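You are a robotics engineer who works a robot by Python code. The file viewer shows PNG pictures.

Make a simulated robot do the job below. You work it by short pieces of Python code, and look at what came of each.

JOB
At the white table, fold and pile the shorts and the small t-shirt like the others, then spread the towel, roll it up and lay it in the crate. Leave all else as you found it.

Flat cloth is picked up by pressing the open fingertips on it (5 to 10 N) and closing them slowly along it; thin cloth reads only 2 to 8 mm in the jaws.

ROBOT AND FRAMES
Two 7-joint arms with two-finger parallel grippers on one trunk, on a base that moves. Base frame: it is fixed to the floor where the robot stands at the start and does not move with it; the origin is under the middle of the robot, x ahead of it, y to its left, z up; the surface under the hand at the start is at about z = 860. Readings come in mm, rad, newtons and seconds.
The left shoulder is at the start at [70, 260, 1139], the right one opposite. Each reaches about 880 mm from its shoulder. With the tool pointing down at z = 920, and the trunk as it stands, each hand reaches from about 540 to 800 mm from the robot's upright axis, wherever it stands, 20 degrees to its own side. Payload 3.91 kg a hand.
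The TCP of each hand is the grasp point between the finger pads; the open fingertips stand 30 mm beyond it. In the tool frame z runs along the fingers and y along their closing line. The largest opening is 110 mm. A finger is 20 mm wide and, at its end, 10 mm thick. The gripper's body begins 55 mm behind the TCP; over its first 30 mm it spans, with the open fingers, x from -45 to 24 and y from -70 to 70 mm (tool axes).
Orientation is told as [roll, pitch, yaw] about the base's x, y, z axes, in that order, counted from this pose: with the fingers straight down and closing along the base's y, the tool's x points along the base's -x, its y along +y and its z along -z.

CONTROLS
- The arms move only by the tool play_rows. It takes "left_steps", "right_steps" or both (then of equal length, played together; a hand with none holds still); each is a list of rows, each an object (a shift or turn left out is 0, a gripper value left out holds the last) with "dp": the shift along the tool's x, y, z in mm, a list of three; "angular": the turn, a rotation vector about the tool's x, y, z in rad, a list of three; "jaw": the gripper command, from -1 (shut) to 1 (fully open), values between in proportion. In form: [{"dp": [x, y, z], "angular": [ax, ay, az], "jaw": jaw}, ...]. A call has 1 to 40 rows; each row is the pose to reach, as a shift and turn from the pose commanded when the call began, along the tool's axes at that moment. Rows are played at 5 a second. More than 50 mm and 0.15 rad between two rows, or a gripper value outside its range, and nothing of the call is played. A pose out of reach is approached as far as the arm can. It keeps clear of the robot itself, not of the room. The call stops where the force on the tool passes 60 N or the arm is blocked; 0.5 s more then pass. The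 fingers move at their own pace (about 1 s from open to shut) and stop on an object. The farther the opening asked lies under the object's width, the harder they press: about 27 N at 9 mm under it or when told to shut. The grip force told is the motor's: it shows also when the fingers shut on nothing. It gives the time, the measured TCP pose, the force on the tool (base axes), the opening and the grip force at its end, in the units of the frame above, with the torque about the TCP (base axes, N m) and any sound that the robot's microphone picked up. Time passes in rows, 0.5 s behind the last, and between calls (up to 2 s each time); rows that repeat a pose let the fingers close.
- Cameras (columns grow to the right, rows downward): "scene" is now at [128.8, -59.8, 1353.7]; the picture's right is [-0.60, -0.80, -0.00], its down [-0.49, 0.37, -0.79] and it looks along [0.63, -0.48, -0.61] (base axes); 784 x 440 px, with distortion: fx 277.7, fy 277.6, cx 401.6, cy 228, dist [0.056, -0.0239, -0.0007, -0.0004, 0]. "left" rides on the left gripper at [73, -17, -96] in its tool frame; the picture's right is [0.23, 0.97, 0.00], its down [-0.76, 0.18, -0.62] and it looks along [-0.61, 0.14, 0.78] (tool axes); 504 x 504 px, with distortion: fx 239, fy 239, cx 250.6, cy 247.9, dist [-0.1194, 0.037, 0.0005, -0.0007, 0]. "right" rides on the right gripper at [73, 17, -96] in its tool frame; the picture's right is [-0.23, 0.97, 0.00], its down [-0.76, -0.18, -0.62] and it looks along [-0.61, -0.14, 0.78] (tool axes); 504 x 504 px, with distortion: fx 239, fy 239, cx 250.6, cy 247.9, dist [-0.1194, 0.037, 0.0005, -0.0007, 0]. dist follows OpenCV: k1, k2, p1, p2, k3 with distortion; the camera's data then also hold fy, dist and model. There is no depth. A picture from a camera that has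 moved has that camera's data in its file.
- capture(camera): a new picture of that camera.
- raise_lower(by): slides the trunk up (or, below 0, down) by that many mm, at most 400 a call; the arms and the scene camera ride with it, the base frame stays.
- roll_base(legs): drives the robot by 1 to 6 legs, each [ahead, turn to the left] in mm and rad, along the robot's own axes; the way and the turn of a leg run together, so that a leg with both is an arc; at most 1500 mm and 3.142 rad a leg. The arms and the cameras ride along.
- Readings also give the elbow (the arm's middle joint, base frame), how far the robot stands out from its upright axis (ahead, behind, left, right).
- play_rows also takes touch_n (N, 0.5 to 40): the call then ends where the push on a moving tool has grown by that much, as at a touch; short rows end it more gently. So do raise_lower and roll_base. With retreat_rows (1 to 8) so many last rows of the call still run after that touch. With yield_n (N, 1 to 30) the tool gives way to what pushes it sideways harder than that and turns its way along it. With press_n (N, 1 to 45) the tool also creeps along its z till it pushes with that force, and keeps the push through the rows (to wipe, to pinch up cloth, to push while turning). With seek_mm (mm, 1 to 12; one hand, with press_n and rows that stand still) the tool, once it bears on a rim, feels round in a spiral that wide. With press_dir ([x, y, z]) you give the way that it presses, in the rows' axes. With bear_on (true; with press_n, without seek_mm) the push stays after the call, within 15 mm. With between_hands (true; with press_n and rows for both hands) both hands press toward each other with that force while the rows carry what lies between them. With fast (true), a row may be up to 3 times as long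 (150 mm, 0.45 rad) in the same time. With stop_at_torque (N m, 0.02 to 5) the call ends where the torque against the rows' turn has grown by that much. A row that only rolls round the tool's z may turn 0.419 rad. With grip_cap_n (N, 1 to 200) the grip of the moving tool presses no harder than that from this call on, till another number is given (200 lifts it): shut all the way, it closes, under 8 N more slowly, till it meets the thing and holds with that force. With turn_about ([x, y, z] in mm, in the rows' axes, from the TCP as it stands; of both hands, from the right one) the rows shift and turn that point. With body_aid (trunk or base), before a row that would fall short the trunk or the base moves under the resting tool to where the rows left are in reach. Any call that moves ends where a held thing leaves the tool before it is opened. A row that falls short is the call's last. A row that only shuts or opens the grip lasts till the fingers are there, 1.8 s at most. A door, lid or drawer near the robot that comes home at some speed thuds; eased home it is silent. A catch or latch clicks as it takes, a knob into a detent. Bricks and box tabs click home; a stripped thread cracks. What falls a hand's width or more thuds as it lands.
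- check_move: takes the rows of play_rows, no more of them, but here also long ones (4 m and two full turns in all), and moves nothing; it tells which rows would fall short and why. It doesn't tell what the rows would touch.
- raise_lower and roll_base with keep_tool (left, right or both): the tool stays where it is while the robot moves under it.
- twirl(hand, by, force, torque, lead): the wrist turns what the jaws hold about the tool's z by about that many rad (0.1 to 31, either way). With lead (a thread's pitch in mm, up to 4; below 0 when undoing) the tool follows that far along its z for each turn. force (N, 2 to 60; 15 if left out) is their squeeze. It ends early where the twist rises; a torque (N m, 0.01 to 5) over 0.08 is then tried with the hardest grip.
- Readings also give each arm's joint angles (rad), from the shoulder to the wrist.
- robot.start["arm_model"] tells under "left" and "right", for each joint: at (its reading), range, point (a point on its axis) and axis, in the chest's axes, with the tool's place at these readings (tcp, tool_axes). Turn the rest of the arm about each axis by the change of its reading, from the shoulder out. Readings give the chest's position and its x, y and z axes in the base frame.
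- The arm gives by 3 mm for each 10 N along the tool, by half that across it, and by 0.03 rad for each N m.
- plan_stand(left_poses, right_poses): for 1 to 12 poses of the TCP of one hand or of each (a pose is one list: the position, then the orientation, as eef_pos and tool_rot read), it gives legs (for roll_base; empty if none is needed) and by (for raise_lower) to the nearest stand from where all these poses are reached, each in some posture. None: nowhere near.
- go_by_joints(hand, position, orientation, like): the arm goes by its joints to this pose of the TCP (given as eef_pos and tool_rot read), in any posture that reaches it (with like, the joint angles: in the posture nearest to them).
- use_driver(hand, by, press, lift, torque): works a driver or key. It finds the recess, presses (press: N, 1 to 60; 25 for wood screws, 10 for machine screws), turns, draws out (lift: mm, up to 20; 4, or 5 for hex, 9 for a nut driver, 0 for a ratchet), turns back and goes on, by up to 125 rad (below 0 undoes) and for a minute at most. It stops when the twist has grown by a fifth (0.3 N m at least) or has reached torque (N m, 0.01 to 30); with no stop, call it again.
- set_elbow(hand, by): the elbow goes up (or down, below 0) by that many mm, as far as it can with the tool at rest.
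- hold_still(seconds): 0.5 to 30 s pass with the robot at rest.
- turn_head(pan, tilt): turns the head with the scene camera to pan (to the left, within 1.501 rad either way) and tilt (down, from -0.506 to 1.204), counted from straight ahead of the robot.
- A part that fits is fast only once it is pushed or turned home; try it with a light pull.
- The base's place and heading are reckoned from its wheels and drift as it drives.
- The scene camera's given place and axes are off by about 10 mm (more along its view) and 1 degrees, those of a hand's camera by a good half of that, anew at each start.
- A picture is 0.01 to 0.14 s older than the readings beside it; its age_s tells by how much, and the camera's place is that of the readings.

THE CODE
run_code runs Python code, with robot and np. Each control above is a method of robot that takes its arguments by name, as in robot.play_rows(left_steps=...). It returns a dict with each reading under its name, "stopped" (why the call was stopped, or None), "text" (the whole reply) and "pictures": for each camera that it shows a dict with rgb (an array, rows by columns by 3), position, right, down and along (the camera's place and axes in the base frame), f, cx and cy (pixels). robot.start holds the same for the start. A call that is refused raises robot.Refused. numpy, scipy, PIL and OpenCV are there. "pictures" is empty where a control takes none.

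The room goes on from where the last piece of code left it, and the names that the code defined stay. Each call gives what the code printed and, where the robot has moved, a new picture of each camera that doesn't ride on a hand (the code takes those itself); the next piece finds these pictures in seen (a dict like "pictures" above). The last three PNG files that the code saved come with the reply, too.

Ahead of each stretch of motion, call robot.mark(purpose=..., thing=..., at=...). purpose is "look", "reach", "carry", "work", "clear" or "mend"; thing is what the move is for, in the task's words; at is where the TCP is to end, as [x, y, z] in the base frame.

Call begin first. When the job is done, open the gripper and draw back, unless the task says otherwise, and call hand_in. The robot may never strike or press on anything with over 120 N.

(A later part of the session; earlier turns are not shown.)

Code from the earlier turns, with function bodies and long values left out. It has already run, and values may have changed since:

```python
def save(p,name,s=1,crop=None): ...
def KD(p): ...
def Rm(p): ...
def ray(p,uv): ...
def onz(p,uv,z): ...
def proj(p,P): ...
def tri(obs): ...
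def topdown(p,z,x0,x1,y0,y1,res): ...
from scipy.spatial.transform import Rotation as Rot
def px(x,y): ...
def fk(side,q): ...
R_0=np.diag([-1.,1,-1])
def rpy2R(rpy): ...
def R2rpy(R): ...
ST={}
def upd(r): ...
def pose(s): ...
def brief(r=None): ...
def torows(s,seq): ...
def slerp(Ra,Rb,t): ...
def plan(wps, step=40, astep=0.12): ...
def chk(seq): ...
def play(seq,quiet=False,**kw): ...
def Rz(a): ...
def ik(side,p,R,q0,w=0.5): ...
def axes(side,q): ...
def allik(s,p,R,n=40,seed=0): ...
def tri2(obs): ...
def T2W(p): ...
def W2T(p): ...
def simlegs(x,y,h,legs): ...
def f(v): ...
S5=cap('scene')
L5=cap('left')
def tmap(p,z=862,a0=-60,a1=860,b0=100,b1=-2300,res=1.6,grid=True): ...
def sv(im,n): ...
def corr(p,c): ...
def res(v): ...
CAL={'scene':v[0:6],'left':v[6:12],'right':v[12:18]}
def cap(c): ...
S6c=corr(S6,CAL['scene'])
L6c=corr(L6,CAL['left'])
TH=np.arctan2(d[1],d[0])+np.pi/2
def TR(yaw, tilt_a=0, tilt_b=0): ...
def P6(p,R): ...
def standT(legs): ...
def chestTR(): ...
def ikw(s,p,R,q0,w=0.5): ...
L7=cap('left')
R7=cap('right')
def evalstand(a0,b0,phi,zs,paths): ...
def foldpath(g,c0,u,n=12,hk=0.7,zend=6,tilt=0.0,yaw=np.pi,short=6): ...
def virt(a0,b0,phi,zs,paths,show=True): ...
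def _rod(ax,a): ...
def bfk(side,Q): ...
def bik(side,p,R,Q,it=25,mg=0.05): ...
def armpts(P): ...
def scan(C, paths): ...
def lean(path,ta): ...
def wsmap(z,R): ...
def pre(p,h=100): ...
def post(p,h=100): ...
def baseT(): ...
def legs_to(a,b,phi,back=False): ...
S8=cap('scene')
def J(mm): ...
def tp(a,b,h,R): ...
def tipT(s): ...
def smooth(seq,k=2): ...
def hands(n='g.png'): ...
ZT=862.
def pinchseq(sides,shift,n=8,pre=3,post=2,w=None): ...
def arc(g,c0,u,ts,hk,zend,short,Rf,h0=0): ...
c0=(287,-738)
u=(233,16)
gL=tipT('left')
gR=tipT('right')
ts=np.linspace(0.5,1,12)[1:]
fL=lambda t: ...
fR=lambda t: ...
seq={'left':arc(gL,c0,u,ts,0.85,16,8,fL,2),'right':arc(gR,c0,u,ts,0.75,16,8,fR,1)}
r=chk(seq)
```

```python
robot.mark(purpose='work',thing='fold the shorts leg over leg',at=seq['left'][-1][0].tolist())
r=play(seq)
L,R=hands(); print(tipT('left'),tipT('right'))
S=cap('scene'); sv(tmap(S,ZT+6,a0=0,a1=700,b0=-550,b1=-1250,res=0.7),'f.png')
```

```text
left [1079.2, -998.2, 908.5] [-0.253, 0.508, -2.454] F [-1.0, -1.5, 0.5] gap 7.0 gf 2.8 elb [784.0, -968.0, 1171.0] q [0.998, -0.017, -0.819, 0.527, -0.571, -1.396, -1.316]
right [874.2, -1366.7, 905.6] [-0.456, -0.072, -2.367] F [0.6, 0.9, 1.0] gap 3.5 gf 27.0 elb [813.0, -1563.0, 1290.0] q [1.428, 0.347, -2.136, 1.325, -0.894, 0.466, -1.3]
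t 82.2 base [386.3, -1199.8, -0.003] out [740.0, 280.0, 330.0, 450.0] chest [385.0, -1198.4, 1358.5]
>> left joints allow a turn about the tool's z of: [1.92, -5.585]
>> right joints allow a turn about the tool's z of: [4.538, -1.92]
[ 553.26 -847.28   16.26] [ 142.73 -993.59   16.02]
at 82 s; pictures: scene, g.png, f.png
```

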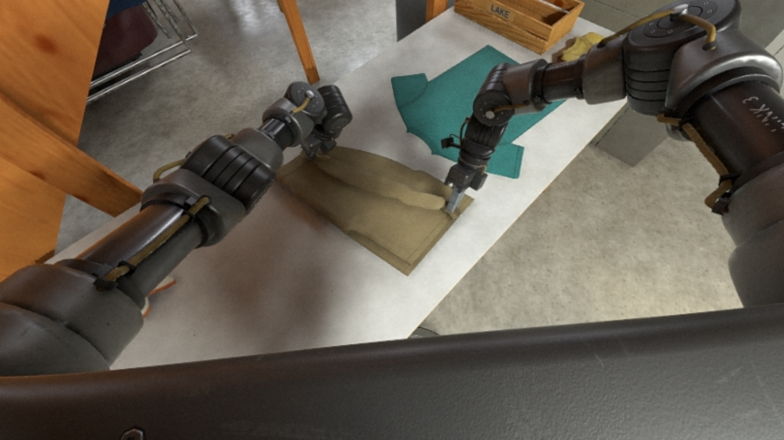

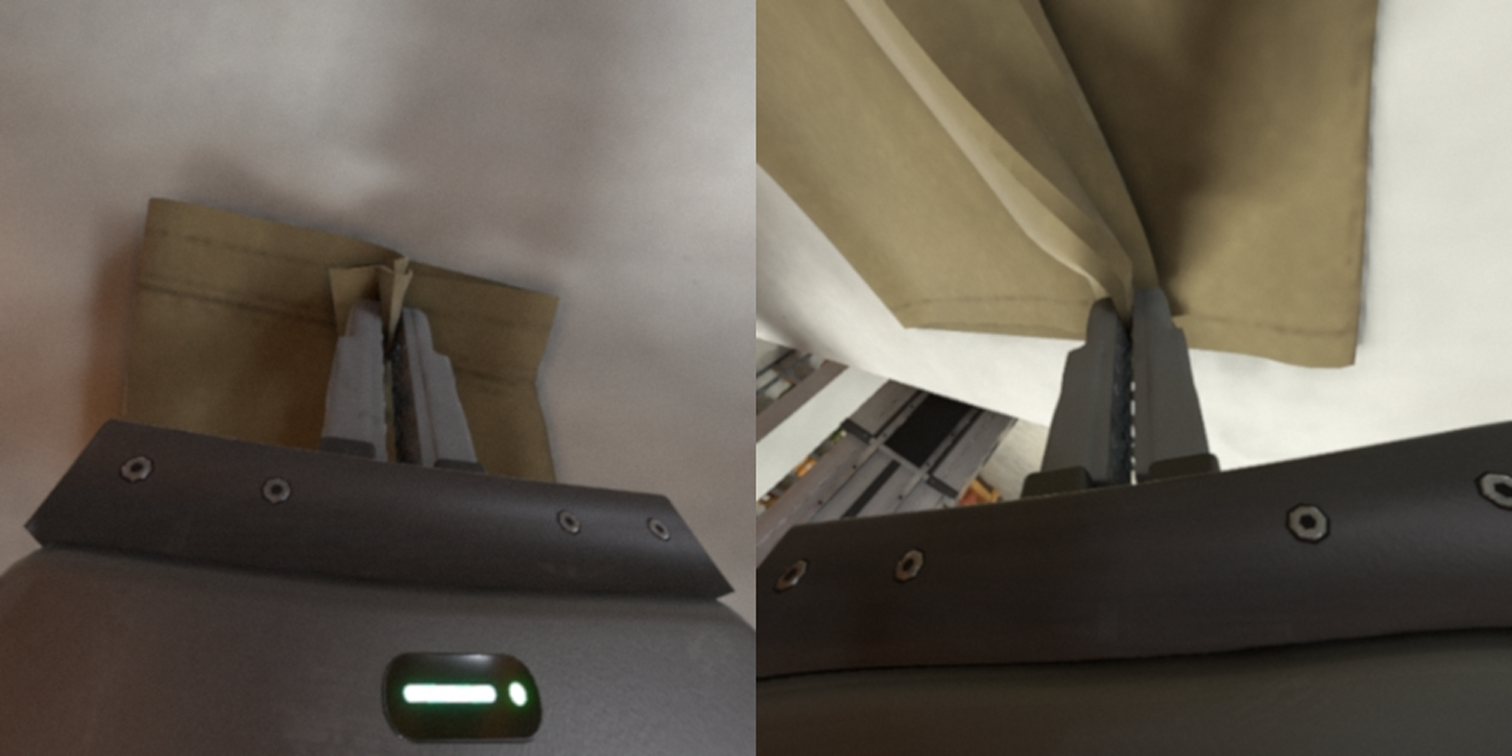

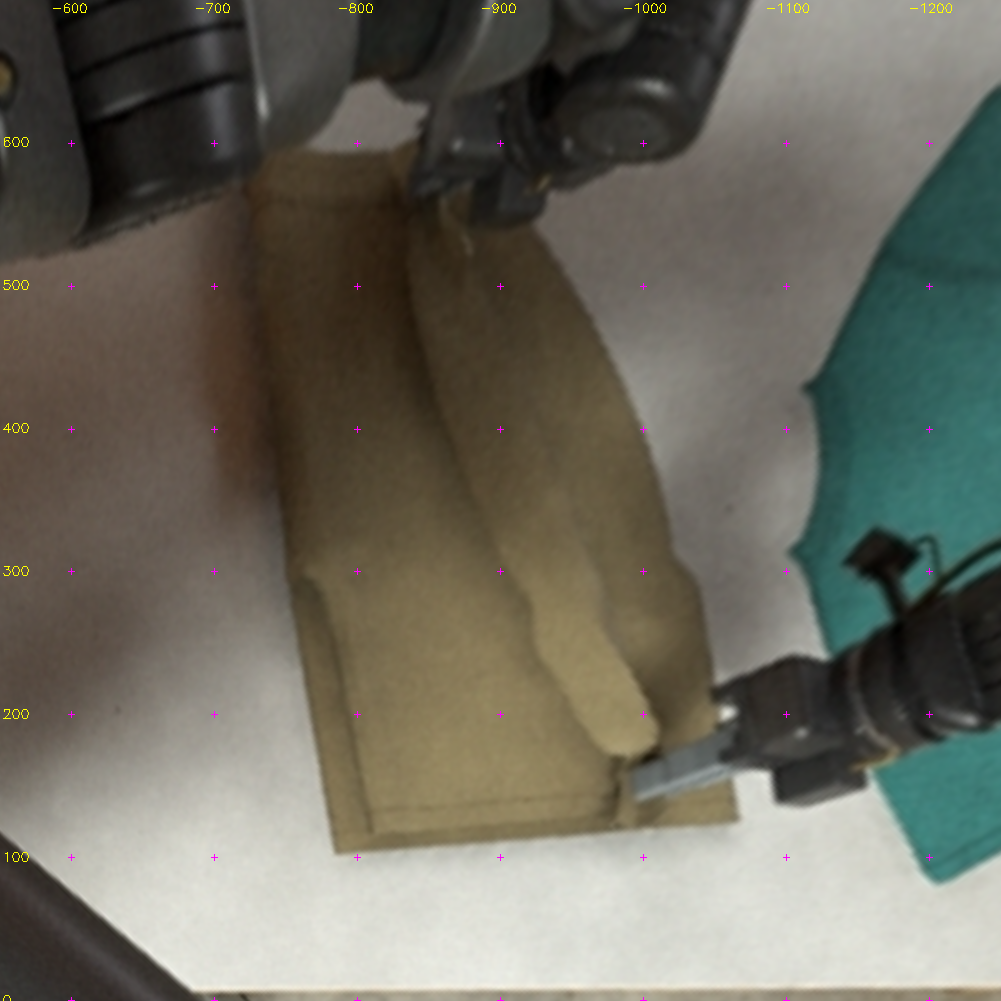

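```python
tl=tipT('left'); tr=tipT('right')
for tbl,tal in((0.9,0.55),(0.75,0.6),(0.6,0.65),(0.5,0.65),(0.4,0.6)):
    R1=TR(np.pi+0.06,tal,tbl); R2=TR(np.pi+0.06,-0.1,1.1)
    seq=plan({'left':[(tp(tl[0],tl[1]+2,16+20*tbl,R1),R1,-1)],'right':[(tp(tr[0],tr[1]+8,45,R2),R2,-1)]},astep=0.1)
    r=chk(seq)
    if 'every row' in r['text']: print(tbl,tal); break
```

```text
check(7 rows): left hand would fall short: row 3, 4, 5, 6, 7 (row 3: the arm is stretched; short by 4.0 mm and 0.14 rad; no clear posture reaches the last pose from here; it does with the base 100.0 mm ahead and 0.0 to the left and the trunk moved by -150.0; with body_aid the robot looks for a place from which the rows are in reach)
check(7 rows): left hand would fall short: row 3, 4, 5, 6, 7 (row 3: the arm is stretched; short by 3.0 mm and 0.07 rad; the last pose is in reach with the trunk moved by -200.0 mm; with body_aid the robot looks for a place from which the rows are in reach)
check(7 rows): left hand would fall short: row 5, 6, 7 (row 5: the arm is stretched; short by 3.0 mm and 0.087 rad; the last pose is in reach with the trunk moved by -100.0 mm; with body_aid the robot looks for a place from which the rows are in reach)
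check(7 rows): left hand would fall short: row 7 (row 7: the arm is stretched; short by 2.0 mm and 0.07 rad; the last pose is in reach with the trunk moved by -50.0 mm; with body_aid the robot looks for a place from which the rows are in reach)
check(7 rows): every row is in reach
0.4 0.6
at 82 s; pictures: scene
```

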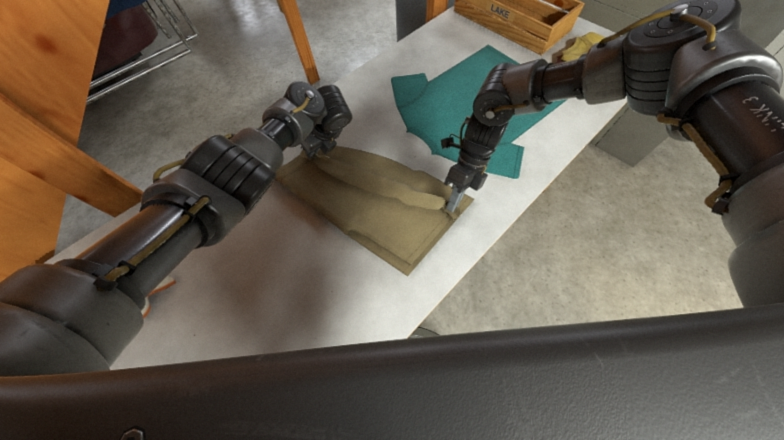

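```python
robot.mark(purpose='work',thing='lay the outer seam of the shorts outward',at=seq['right'][-1][0].tolist())
r=play(seq); L,R=hands('h.png')
pl,Rl=pose('left'); pr,Rr=pose('right')
out=Rz(TH)@np.array([0.06,-1,0])
seq=plan({'left':[(pl,Rl,J(30)),(pl+out*4,Rl,J(40)),(pl+out*25+[0,0,25]-Rl[:,2]*25,Rl,J(50)),(T2W([450,-850,1040]),TR(np.pi,0.4,0.1),J(60))],
 'right':[(pr,Rr,J(30)),(pr+out*4,Rr,J(40)),(pr+out*55+[0,0,5],Rr,J(50)),(T2W([170,-1150,1040]),TR(np.pi,0,0.5),J(60))]},step=[10,10,20,40])
r=chk(seq)
robot.mark(purpose='clear',thing='the shorts',at=seq['right'][-1][0].tolist())
r=play(seq)
L,R=hands()
S=cap('scene'); sv(tmap(S,ZT+6,a0=0,a1=700,b0=-550,b1=-1250,res=0.7),'f.png')
```

```text
left [1078.5, -1000.6, 914.1] [-0.412, 0.607, -2.513] F [-1.0, -1.5, 0.2] gap 7.0 gf 2.7 elb [787.0, -1016.0, 1191.0] q [1.058, -0.138, -0.967, 0.291, -0.382, -1.391, -1.419]
right [876.7, -1370.3, 921.2] [-1.107, -0.026, -2.37] F [1.3, 2.1, -0.7] gap 3.5 gf 27.0 elb [805.0, -1522.0, 1230.0] q [1.278, 0.227, -2.342, 0.744, -0.749, 1.449, -1.545]
t 84.3 base [386.3, -1199.8, -0.003] out [740.0, 280.0, 320.0, 400.0] chest [385.1, -1197.9, 1358.4]
>> left joints allow a turn about the tool's z of: [1.571, -5.061]
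>> right joints allow a turn about the tool's z of: [4.887, -2.269]
check(11 rows): left hand would fall short: row 11 (row 11: joint 6 at its end (1 is at the shoulder); short by 6.0 mm and 0.017 rad; another posture of the arm reaches the last pose; with body_aid the robot looks for a place from which the rows are in reach)
left [1012.6, -1049.2, 1035.3] [-0.126, 0.412, -2.475] F [-0.2, 0.1, 0.2] gap 60.1 gf 0.0 elb [729.0, -950.0, 1096.0] q [0.737, 0.012, -0.545, 1.426, -0.14, -2.009, -1.895]
right [983.7, -1461.8, 1040.1] [-0.494, -0.002, -2.452] F [0.2, 0.2, -0.4] gap 59.6 gf 0.0 elb [815.0, -1573.0, 1379.0] q [1.686, 0.367, -2.335, 1.004, -0.948, 0.953, -1.503]
t 88.3 base [386.2, -1199.8, -0.003] out [730.0, 280.0, 330.0, 460.0] chest [385.2, -1198.0, 1358.6]
>> left hand out of reach, approached as far as the arm can: row 11 (row 11: joint 6 at its end (1 is at the shoulder); short by 6.0 mm and 0.017 rad)
>> left joints allow a turn about the tool's z of: [1.222, -1.222]
>> right joints allow a turn about the tool's z of: [4.887, -1.745]
at 88 s; pictures: scene, h.png, g.png, f.png
```

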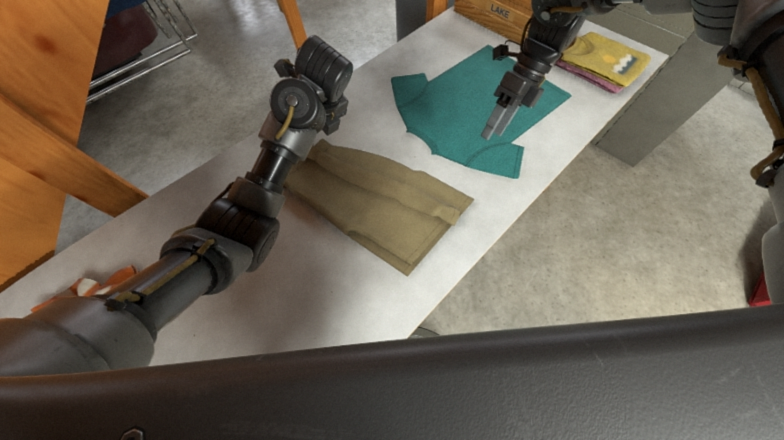

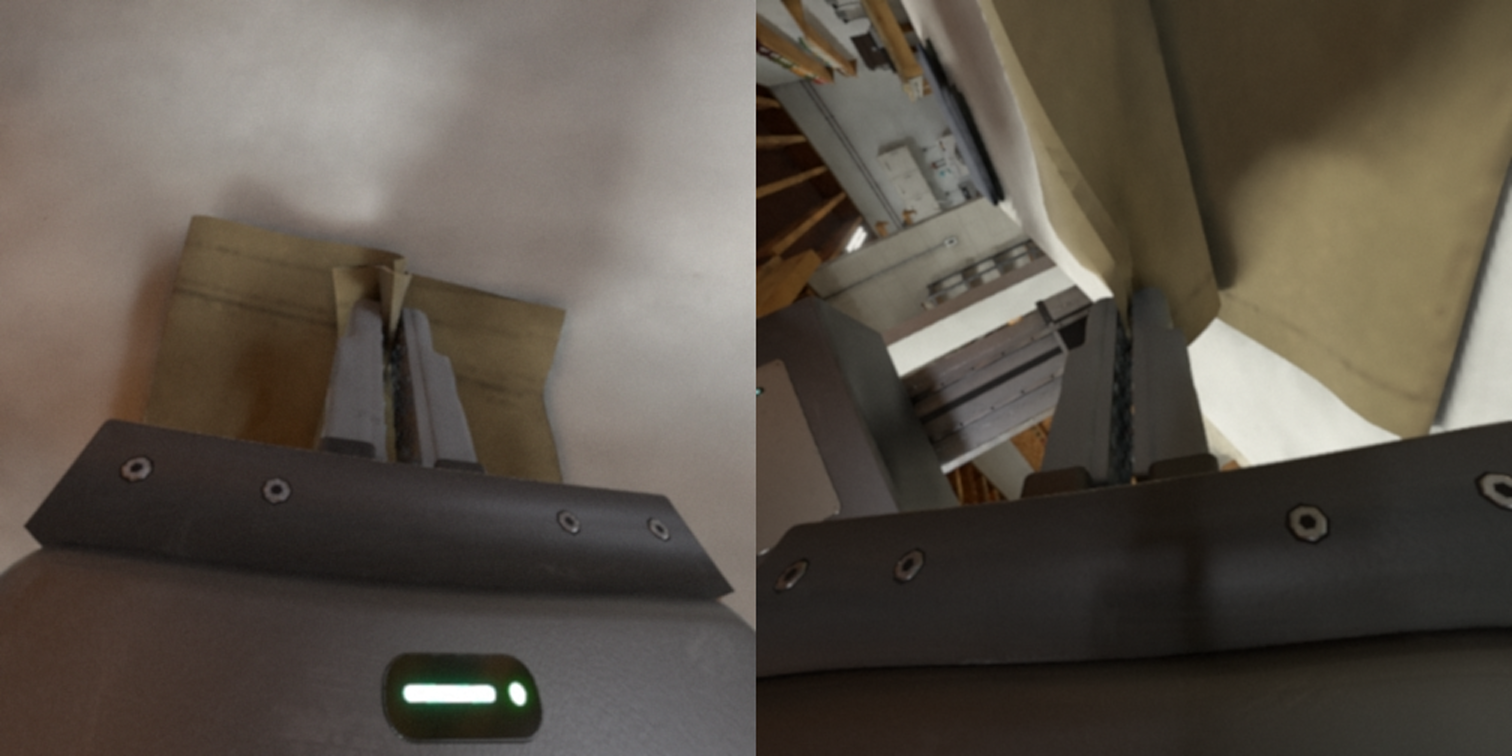

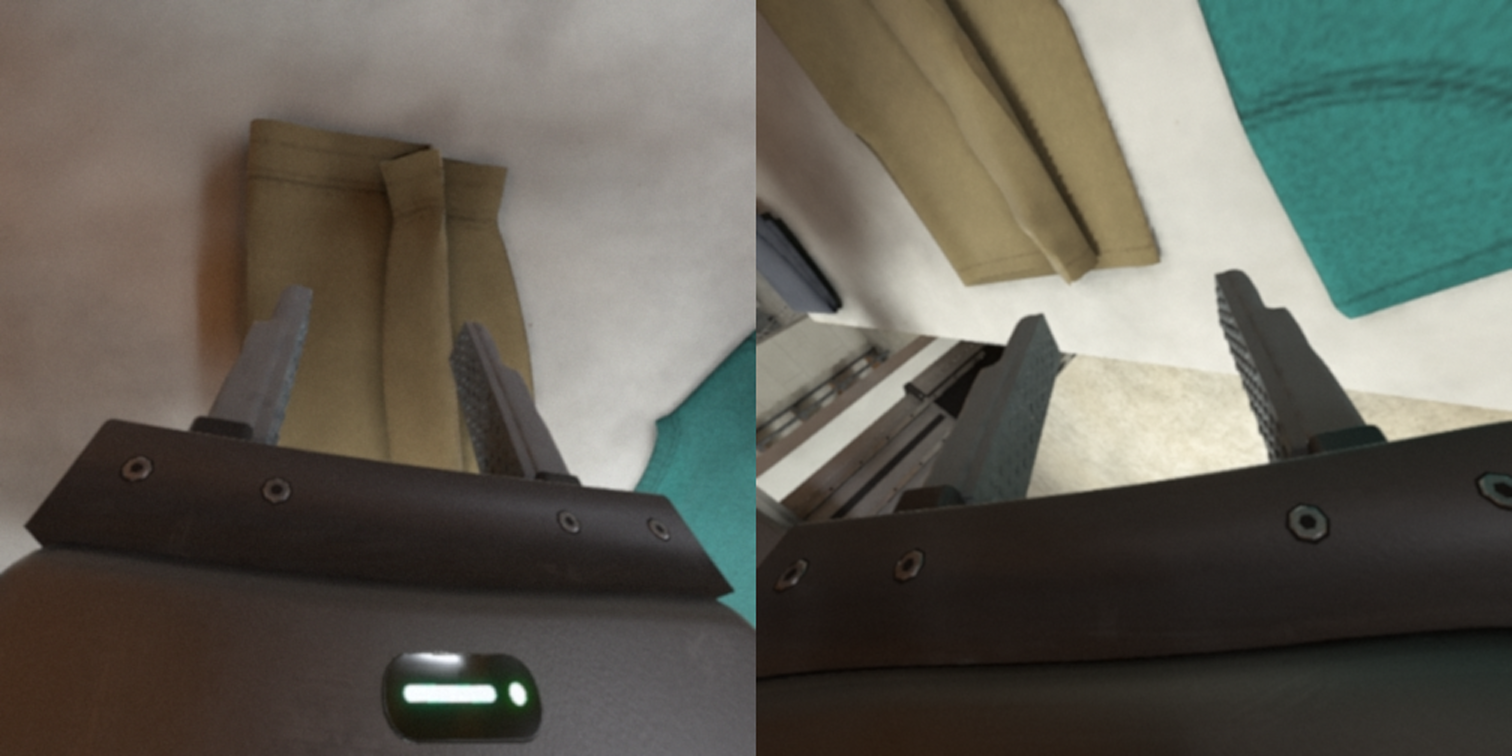

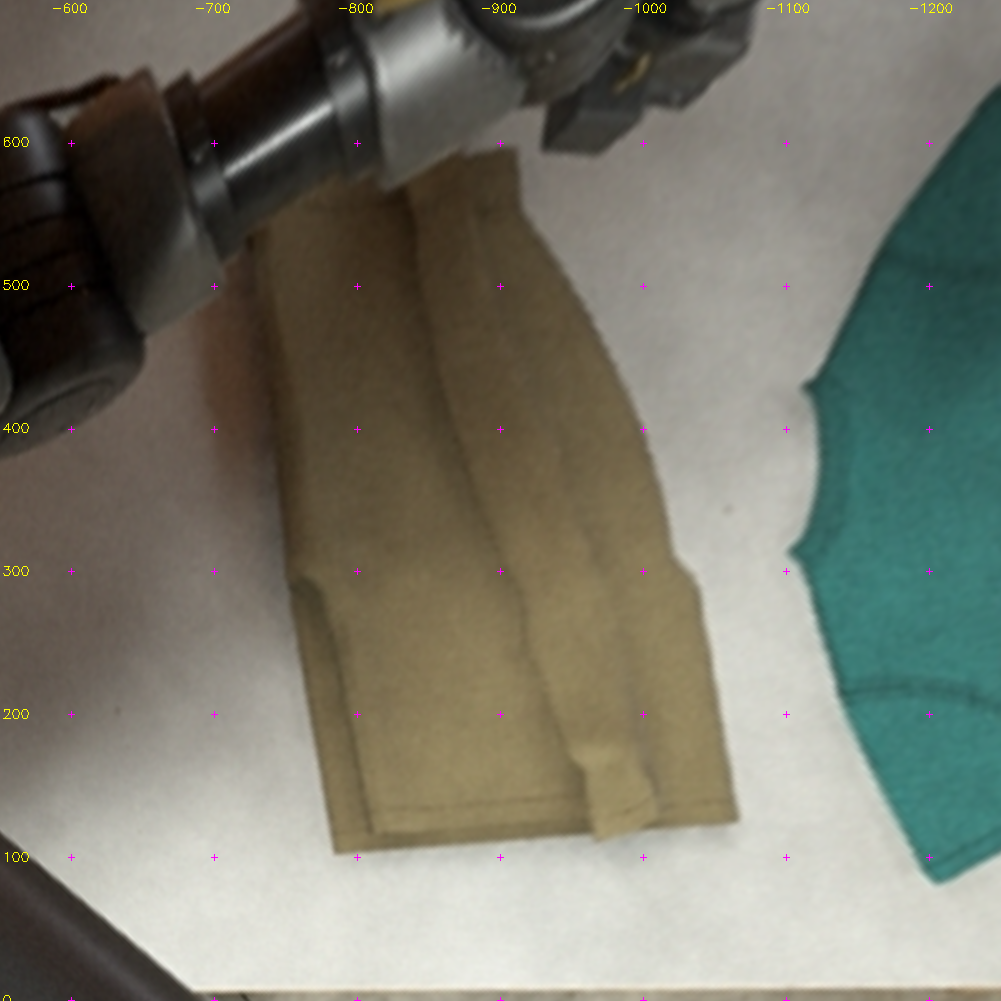

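```python
def maps(ps,z,a0,a1,b0,b1,res): return np.hstack([tmap(p,z,a0=a0,a1=a1,b0=b0,b1=b1,res=res) for p in ps])
sv(maps([S,R],ZT+4,50,400,-720,-1100,0.5),'f.png'); sv(maps([S,L],ZT+4,330,680,-680,-1060,0.5),'g.png')
print(W2T(S['position']),W2T(R['position']),W2T(L['position']))
```

```text
[ -29.78 -650.13 1522.25] [  234.36 -1209.27  1111.54] [ 481.04 -848.82 1159.26]
at 88 s; pictures: f.png, g.png
```

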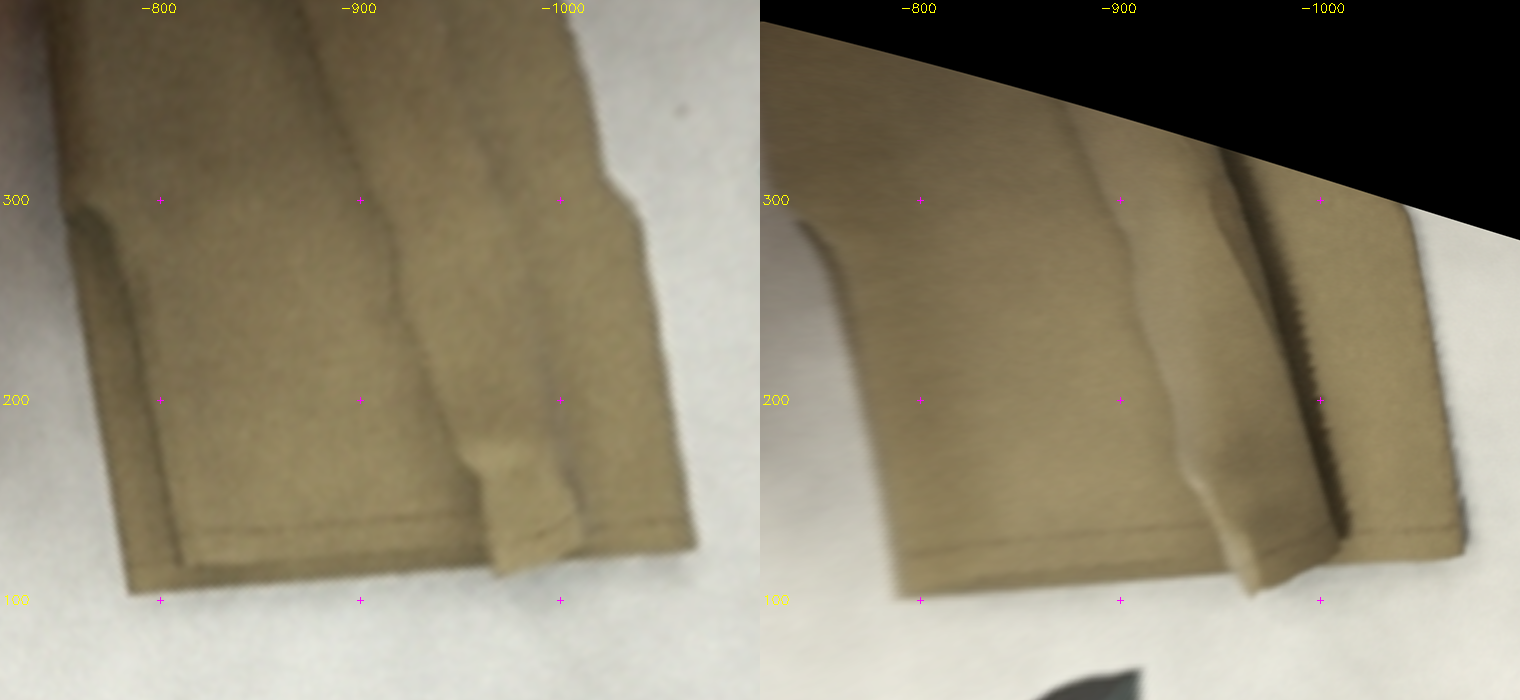

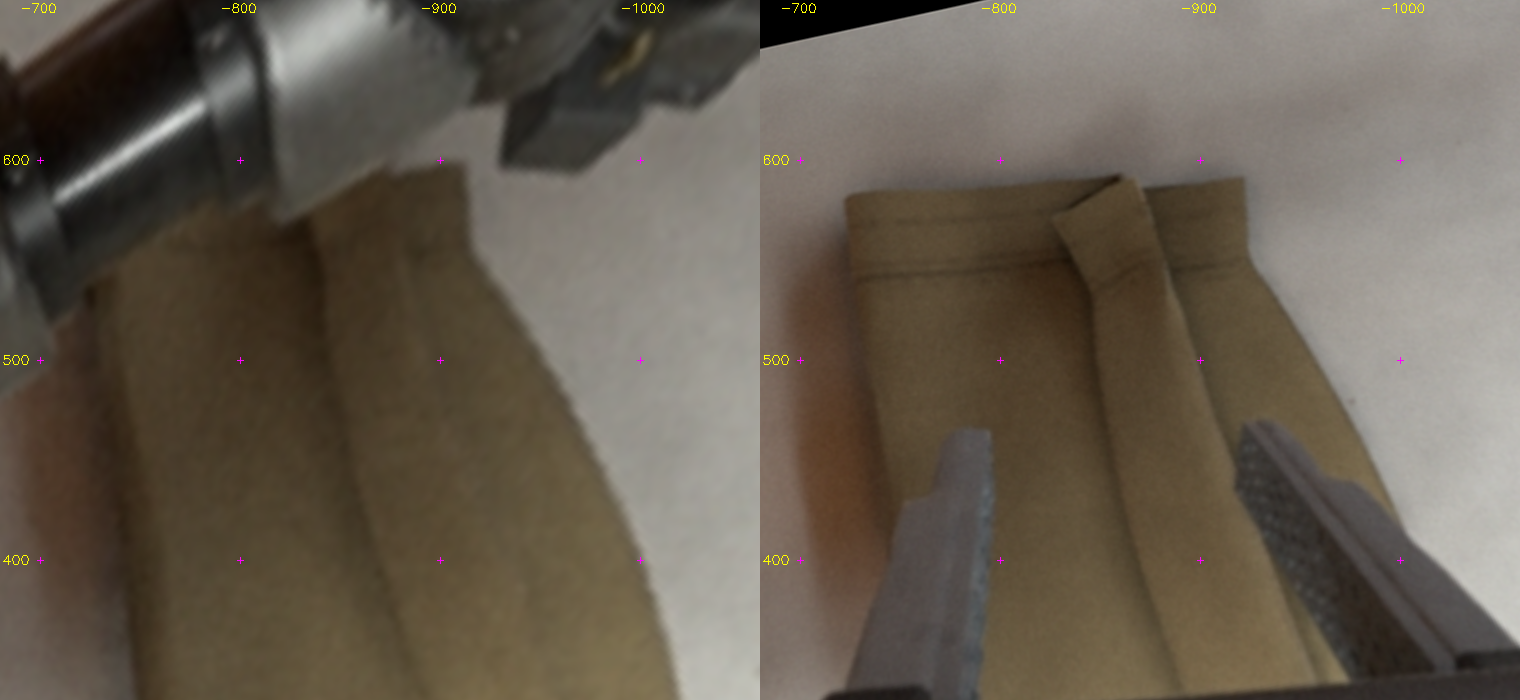

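```python
def TRy(yaw,pitch=0,roll=0):
    # yaw in table frame; pitch>0: fingers lean toward the camera side (+x tool); roll>0: toward +y tool
    return Rz(TH+yaw)@R_0@Rot.from_rotvec([0,pitch,0]).as_matrix()@Rot.from_rotvec([-roll,0,0]).as_matrix()
for yl,pl_ in((np.pi/2+0.29,0.45),(1.5*np.pi+0.29,-0.45)):
  for yr,pr_ in((np.pi/2+0.29,0.1),):
    RL=TRy(yl,pl_); RL0=TRy(yl,pl_*0.6); RR=TRy(yr,pr_)
    seq=smooth(plan({'left':[(tp(468,-812,45,RL0),RL0,1),(tp(472,-828,8,RL0),RL0,1),(tp(520,-988,8,RL),RL,1),(tp(515,-1000,70,RL),RL,1)],
          'right':[(tp(194,-895,45,RR),RR,1),(tp(198,-910,8,RR),RR,1),(tp(243,-1065,8,RR),RR,1),(tp(245,-1080,70,RR),RR,1)]},step=[40,15,16,30],astep=0.14),1)
    print(yl,yr); r=chk(seq)
    if 'every row' in r['text']: break
  if 'every row' in r['text']: break
```

```text
1.8607963267948966 1.8607963267948966
check(27 rows): every row is in reach
at 88 s; pictures: scene
```

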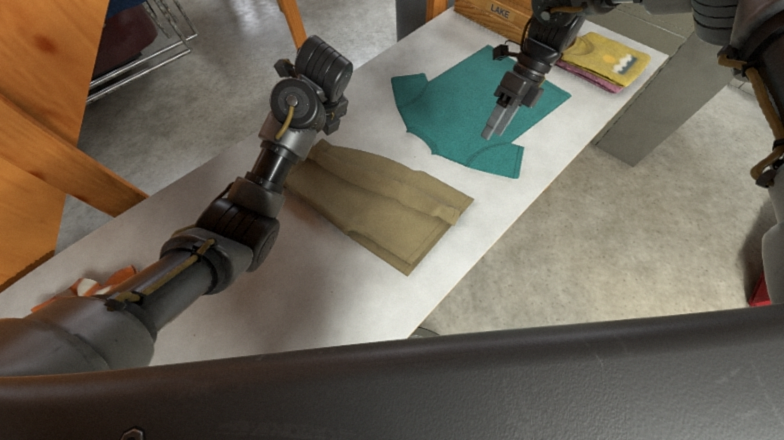

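```python
robot.mark(purpose='mend',thing='turned-back seam of the shorts',at=seq['right'][-1][0].tolist())
n=len(seq['left']); k=n-13
r=play({s:q[:k+4] for s,q in seq.items()}); print(tipT('left'),tipT('right'))
L,R=hands()
S=cap('scene'); sv(tmap(S,ZT+6,a0=0,a1=700,b0=-550,b1=-1250,res=0.7),'f.png')
```

```text
left [1065.5, -1056.5, 901.4] [-0.002, 0.354, 2.559] F [-1.1, -0.1, 0.2] gap 110.0 gf 0.0 elb [738.0, -927.0, 1106.0] q [0.763, 0.049, -0.23, 0.885, -0.892, -1.14, -2.655]
right [910.9, -1297.5, 901.7] [-0.002, 0.098, 2.557] F [-0.2, 0.1, 0.1] gap 110.0 gf 0.1 elb [825.0, -1479.0, 1278.0] q [1.391, 0.129, -2.007, 1.395, -1.115, -0.192, 0.298]
t 92.5 base [386.2, -1199.8, -0.003] out [740.0, 280.0, 330.0, 360.0] chest [384.7, -1197.7, 1358.5]
>> left joints allow a turn about the tool's z of: [2.094, -3.142]
>> right joints allow a turn about the tool's z of: [2.793, -3.491]
[ 494.31 -900.65    7.79] [ 219.11 -979.72    8.87]
at 93 s; pictures: scene, g.png, f.png
```

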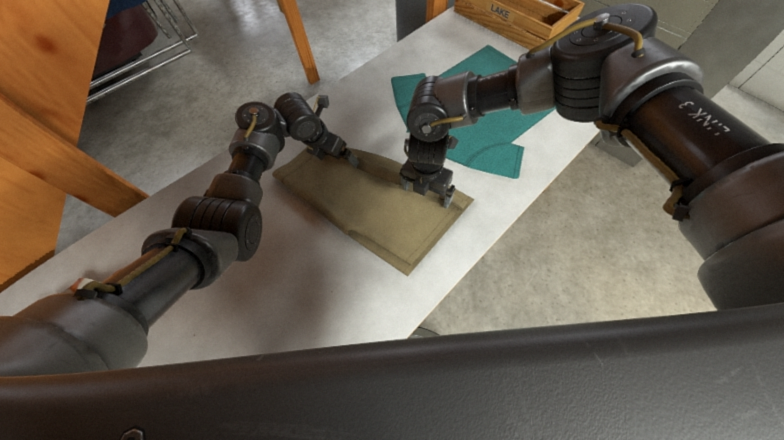

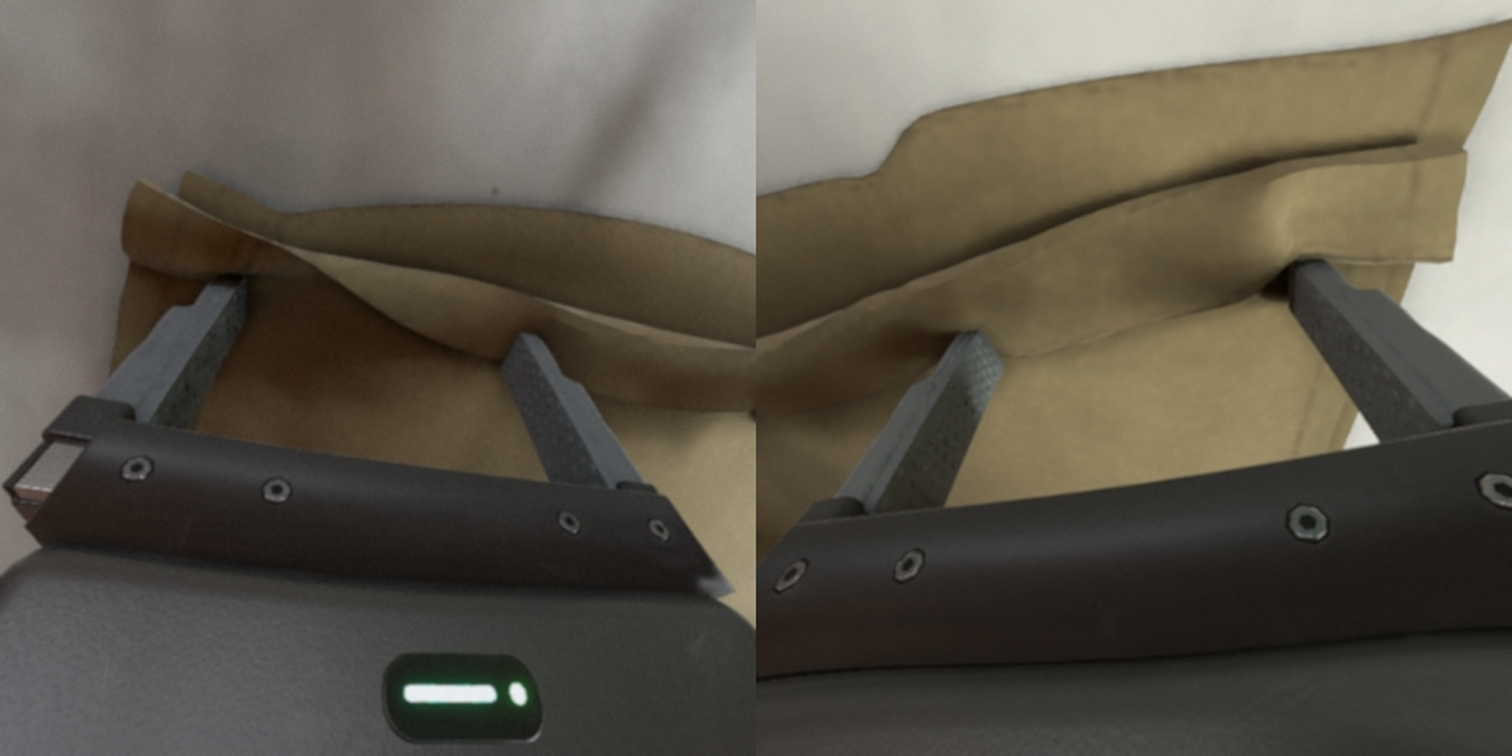

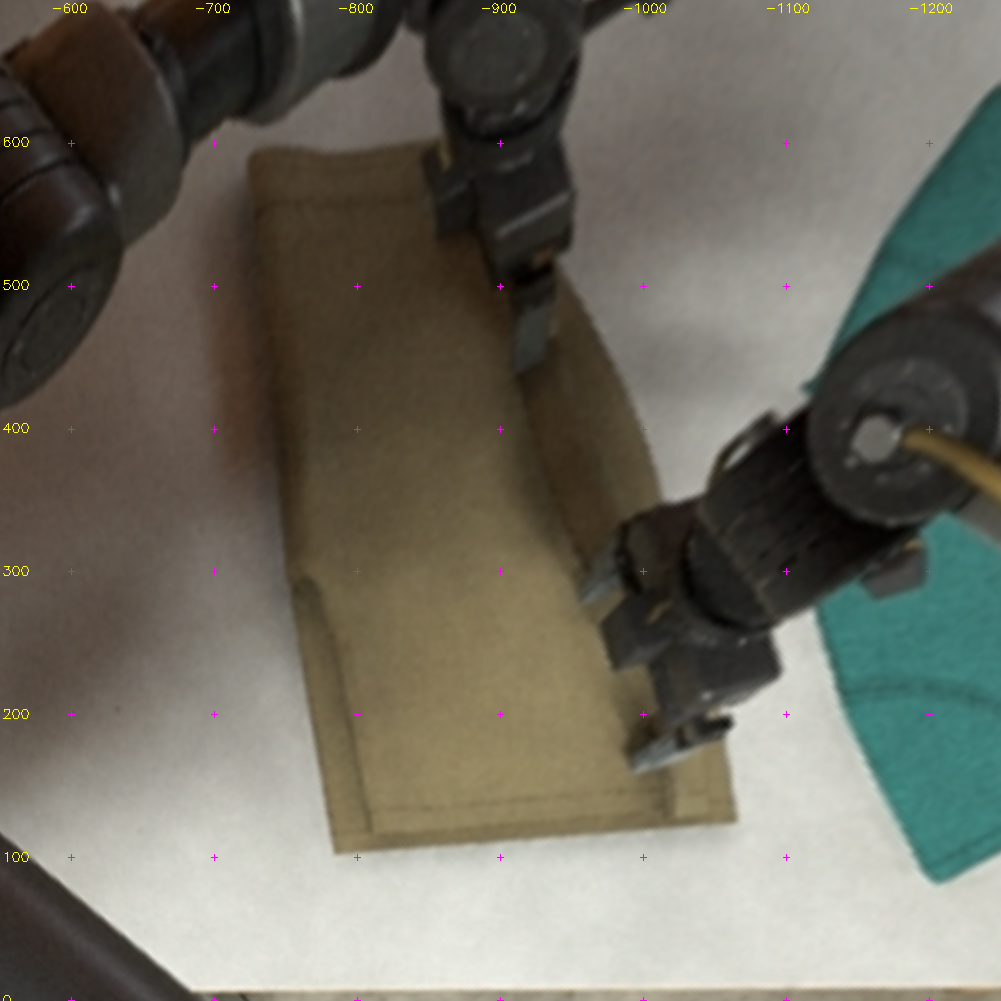

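```python
r=play({s:q[k+4:] for s,q in seq.items()}); print(tipT('left'),tipT('right'))
L,R=hands()
S=cap('scene'); sv(tmap(S,ZT+6,a0=0,a1=700,b0=-550,b1=-1250,res=0.7),'f.png')
```

```text
left [1142.5, -1117.8, 963.9] [0.002, 0.449, 2.553] F [-0.8, -0.4, 0.2] gap 110.0 gf 0.0 elb [807.0, -975.9, 1220.0] q [1.122, -0.065, -0.456, 0.347, -0.733, -0.805, -2.683]
right [994.6, -1358.8, 962.8] [-0.002, 0.098, 2.557] F [-0.1, -0.3, -0.4] gap 110.0 gf 0.1 elb [830.0, -1505.0, 1325.0] q [1.517, 0.195, -2.011, 1.201, -1.133, 0.01, 0.054]
t 94.9 base [386.2, -1199.8, -0.003] out [810.0, 280.0, 320.0, 390.0] chest [385.2, -1198.0, 1358.1]
>> left joints allow a turn about the tool's z of: [0.349, -6.283]
>> right joints allow a turn about the tool's z of: [3.142, -3.316]
[ 514.8  -999.6    70.53] [  244.18 -1080.39    69.97]
at 95 s; pictures: scene, g.png, f.png
```

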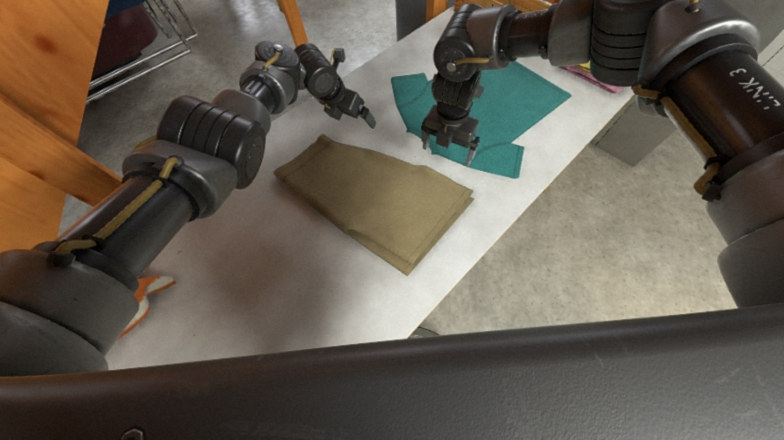

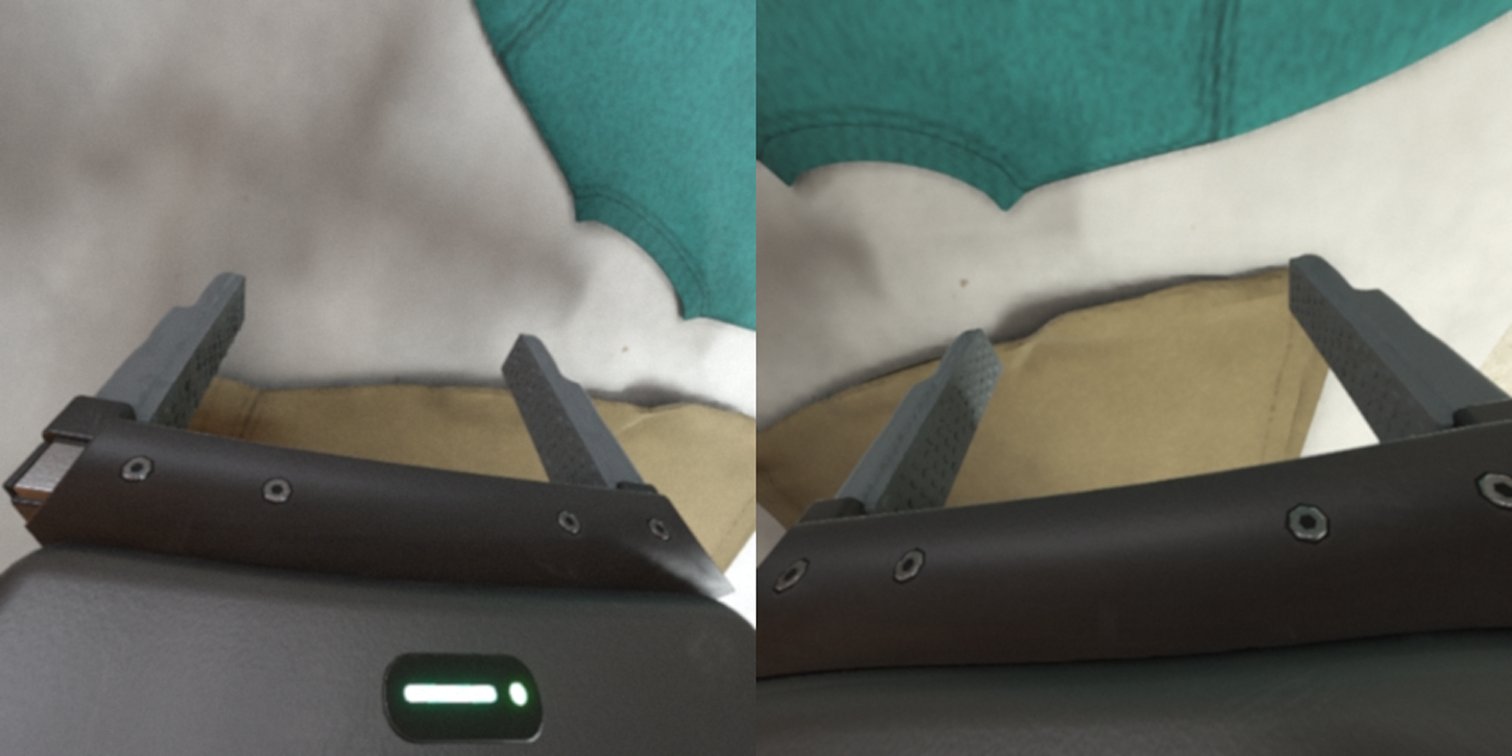

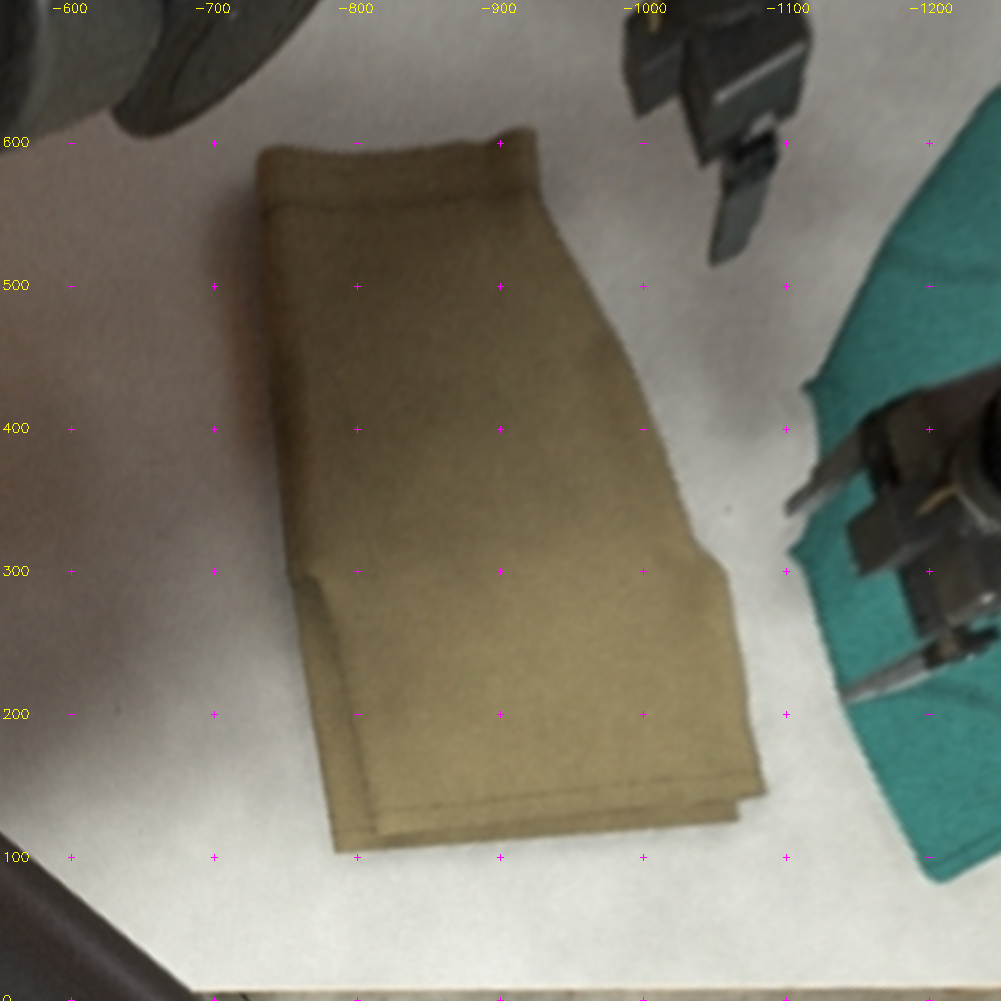

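```python
S5c=corr(S5,CAL['scene']); L5c=corr(L5,CAL['left'])
for z in (900,):
    sv(np.vstack([maps([S5c,S6c,S8],z,0,400,20,-400,0.85),maps([L6c,L7,L5c],z,0,400,20,-400,0.85)]),'f.png')
for p in(S5c,S6c,S8,L6c,L7): print(W2T(p['position']))
```

```text
[-320.41 -719.89 1334.29]
[-318.35 -720.06 1553.97]
[   2.75 -582.65 1521.95]
[ -94.83 -794.22 1445.23]
[  73.26 -403.56 1221.33]
at 95 s; pictures: f.png
```

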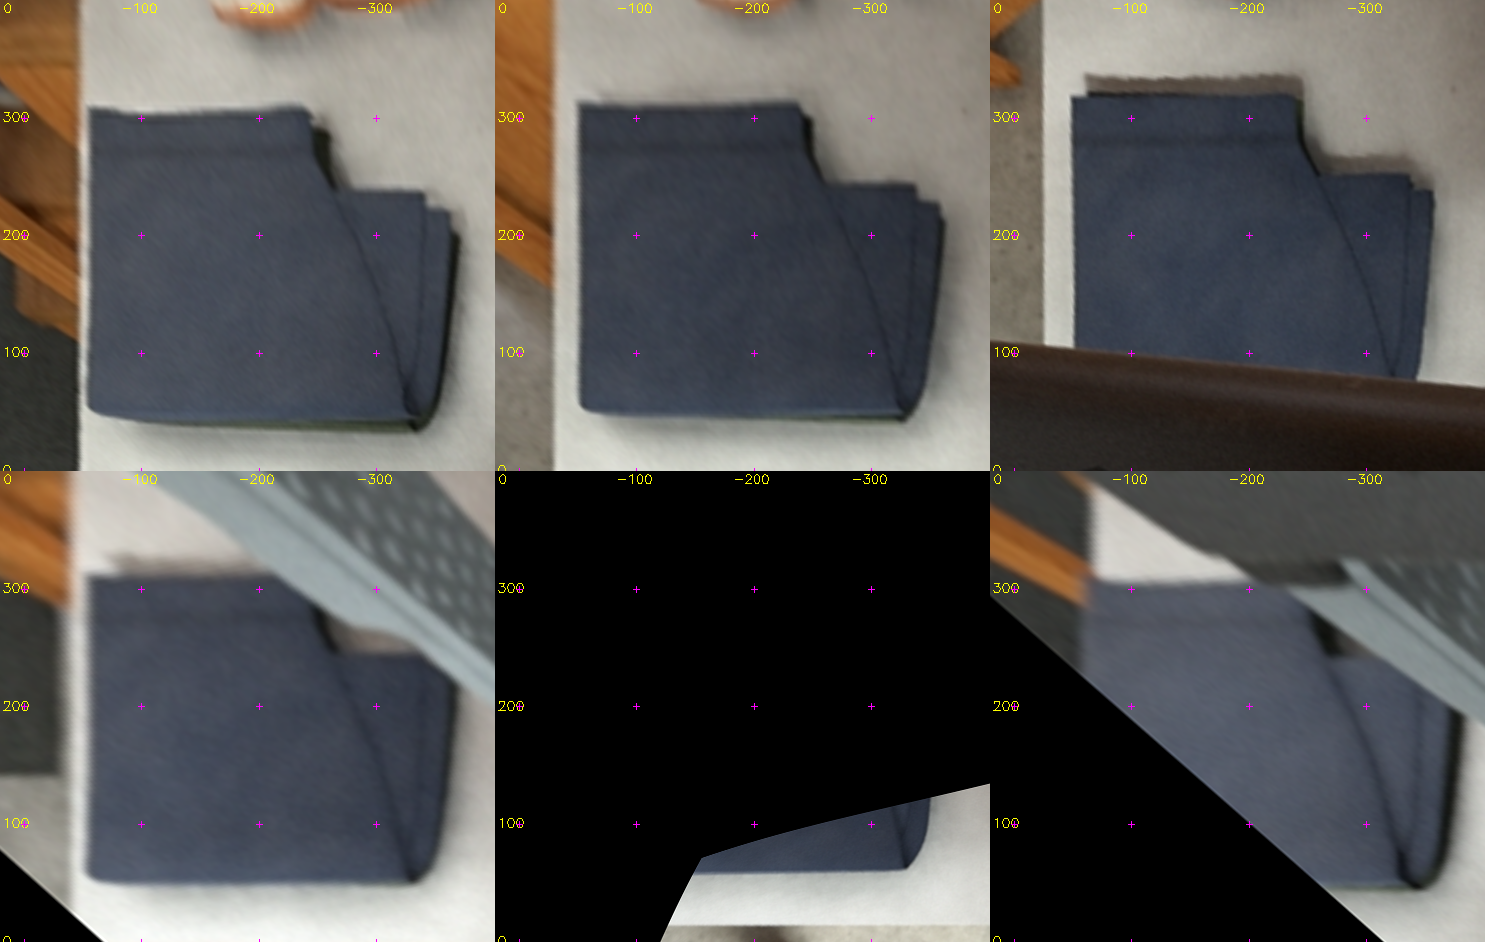

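```python
print('post',W2T(onz(L7,np.array([(174,196),(178,232),(138,190)])/1.5,0)),W2T(onz(R7,np.array([(860-756,310),(873-756,338)])/1.5,0)))
YL=1.5*np.pi+0.07; YR=np.pi/2+0.07
for pl_,pr_ in((0,0),(0,0.15),(0,0.3)):
    RL=TRy(YL,pl_); RR=TRy(YR,pr_)
    seq=smooth(plan({'left':[(tp(420,-880,120,RL),TRy(np.pi+0.2,0.1),J(64)),(tp(328,-786,70,RL),RL,J(64)),(tp(326,-784,16,RL),RL,J(64))],
        'right':[(tp(280,-1080,90,RR),RR,J(64)),(tp(338,-995,70,RR),RR,J(64)),(tp(340,-985,16,RR),RR,J(64))]},step=[40,40,25],astep=0.145),1)
    r=chk(seq)
    lift={s:q[-1:]+[(q[-1][0]+[0,0,h],q[-1][1],None) for h in(100,200,300)] for s,q in seq.items()}
    r2=chk({s:seq[s]+lift[s] for s in seq})
    if 'every row' in r2['text']: break
```

```text
post [[-300.82  177.55    0.  ]
 [-420.34  172.51    0.  ]
 [-303.99  295.93    0.  ]] [[-310.91  190.84    0.  ]
 [-441.78  227.77    0.  ]]
check(24 rows): left hand would fall short: row 13, 14, 15, 16, 17, 18, 19, 20, 21, 22, 23, 24 (row 13: joint 6 at its end (1 is at the shoulder); short by 13.0 mm and 0.14 rad; another posture of the arm reaches the last pose; with body_aid the robot looks for a place from which the rows are in reach)
check(28 rows): left hand would fall short: row 13, 14, 15, 16, 17, 18, 19, 20, 21, 22, 23, 24, 25, 26, 27, 28 (row 13: joint 6 at its end (1 is at the shoulder); short by 13.0 mm and 0.14 rad; another posture of the arm reaches the last pose; with body_aid the robot looks for a place from which the rows are in reach)
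check(24 rows): left hand would fall short: row 13, 14, 15, 16, 17, 18, 19, 20, 21, 22, 23, 24 (row 13: joint 6 at its end (1 is at the shoulder); short by 13.0 mm and 0.14 rad; another posture of the arm reaches the last pose; with body_aid the robot looks for a place from which the rows are in reach)
check(28 rows): left hand would fall short: row 13, 14, 15, 16, 17, 18, 19, 20, 21, 22, 23, 24, 25, 26, 27, 28 (row 13: joint 6 at its end (1 is at the shoulder); short by 13.0 mm and 0.14 rad; another posture of the arm reaches the last pose; with body_aid the robot looks for a place from which the rows are in reach)
check(24 rows): left hand would fall short: row 13, 14, 15, 16, 17, 18, 19, 20, 21, 22, 23, 24 (row 13: joint 6 at its end (1 is at the shoulder); short by 13.0 mm and 0.14 rad; another posture of the arm reaches the last pose; with body_aid the robot looks for a place from which the rows are in reach)
right hand would fall short: row 22 (row 22: the arm would meet the other arm; short by 6.0 mm and 0.0 rad; another posture of the arm reaches the last pose; with body_aid the robot looks for a place from which the rows are in reach)
check(28 rows): left hand would fall short: row 13, 14, 15, 16, 17, 18, 19, 20, 21, 22, 23, 24, 25, 26, 27, 28 (row 13: joint 6 at its end (1 is at the shoulder); short by 13.0 mm and 0.14 rad; another posture of the arm reaches the last pose; with body_aid the robot looks for a place from which the rows are in reach)
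right hand would fall short: row 22 (row 22: the arm would meet the other arm; short by 6.0 mm and 0.0 rad; another posture of the arm reaches the last pose; with body_aid the robot looks for a place from which the rows are in reach)
at 95 s; pictures: scene
```

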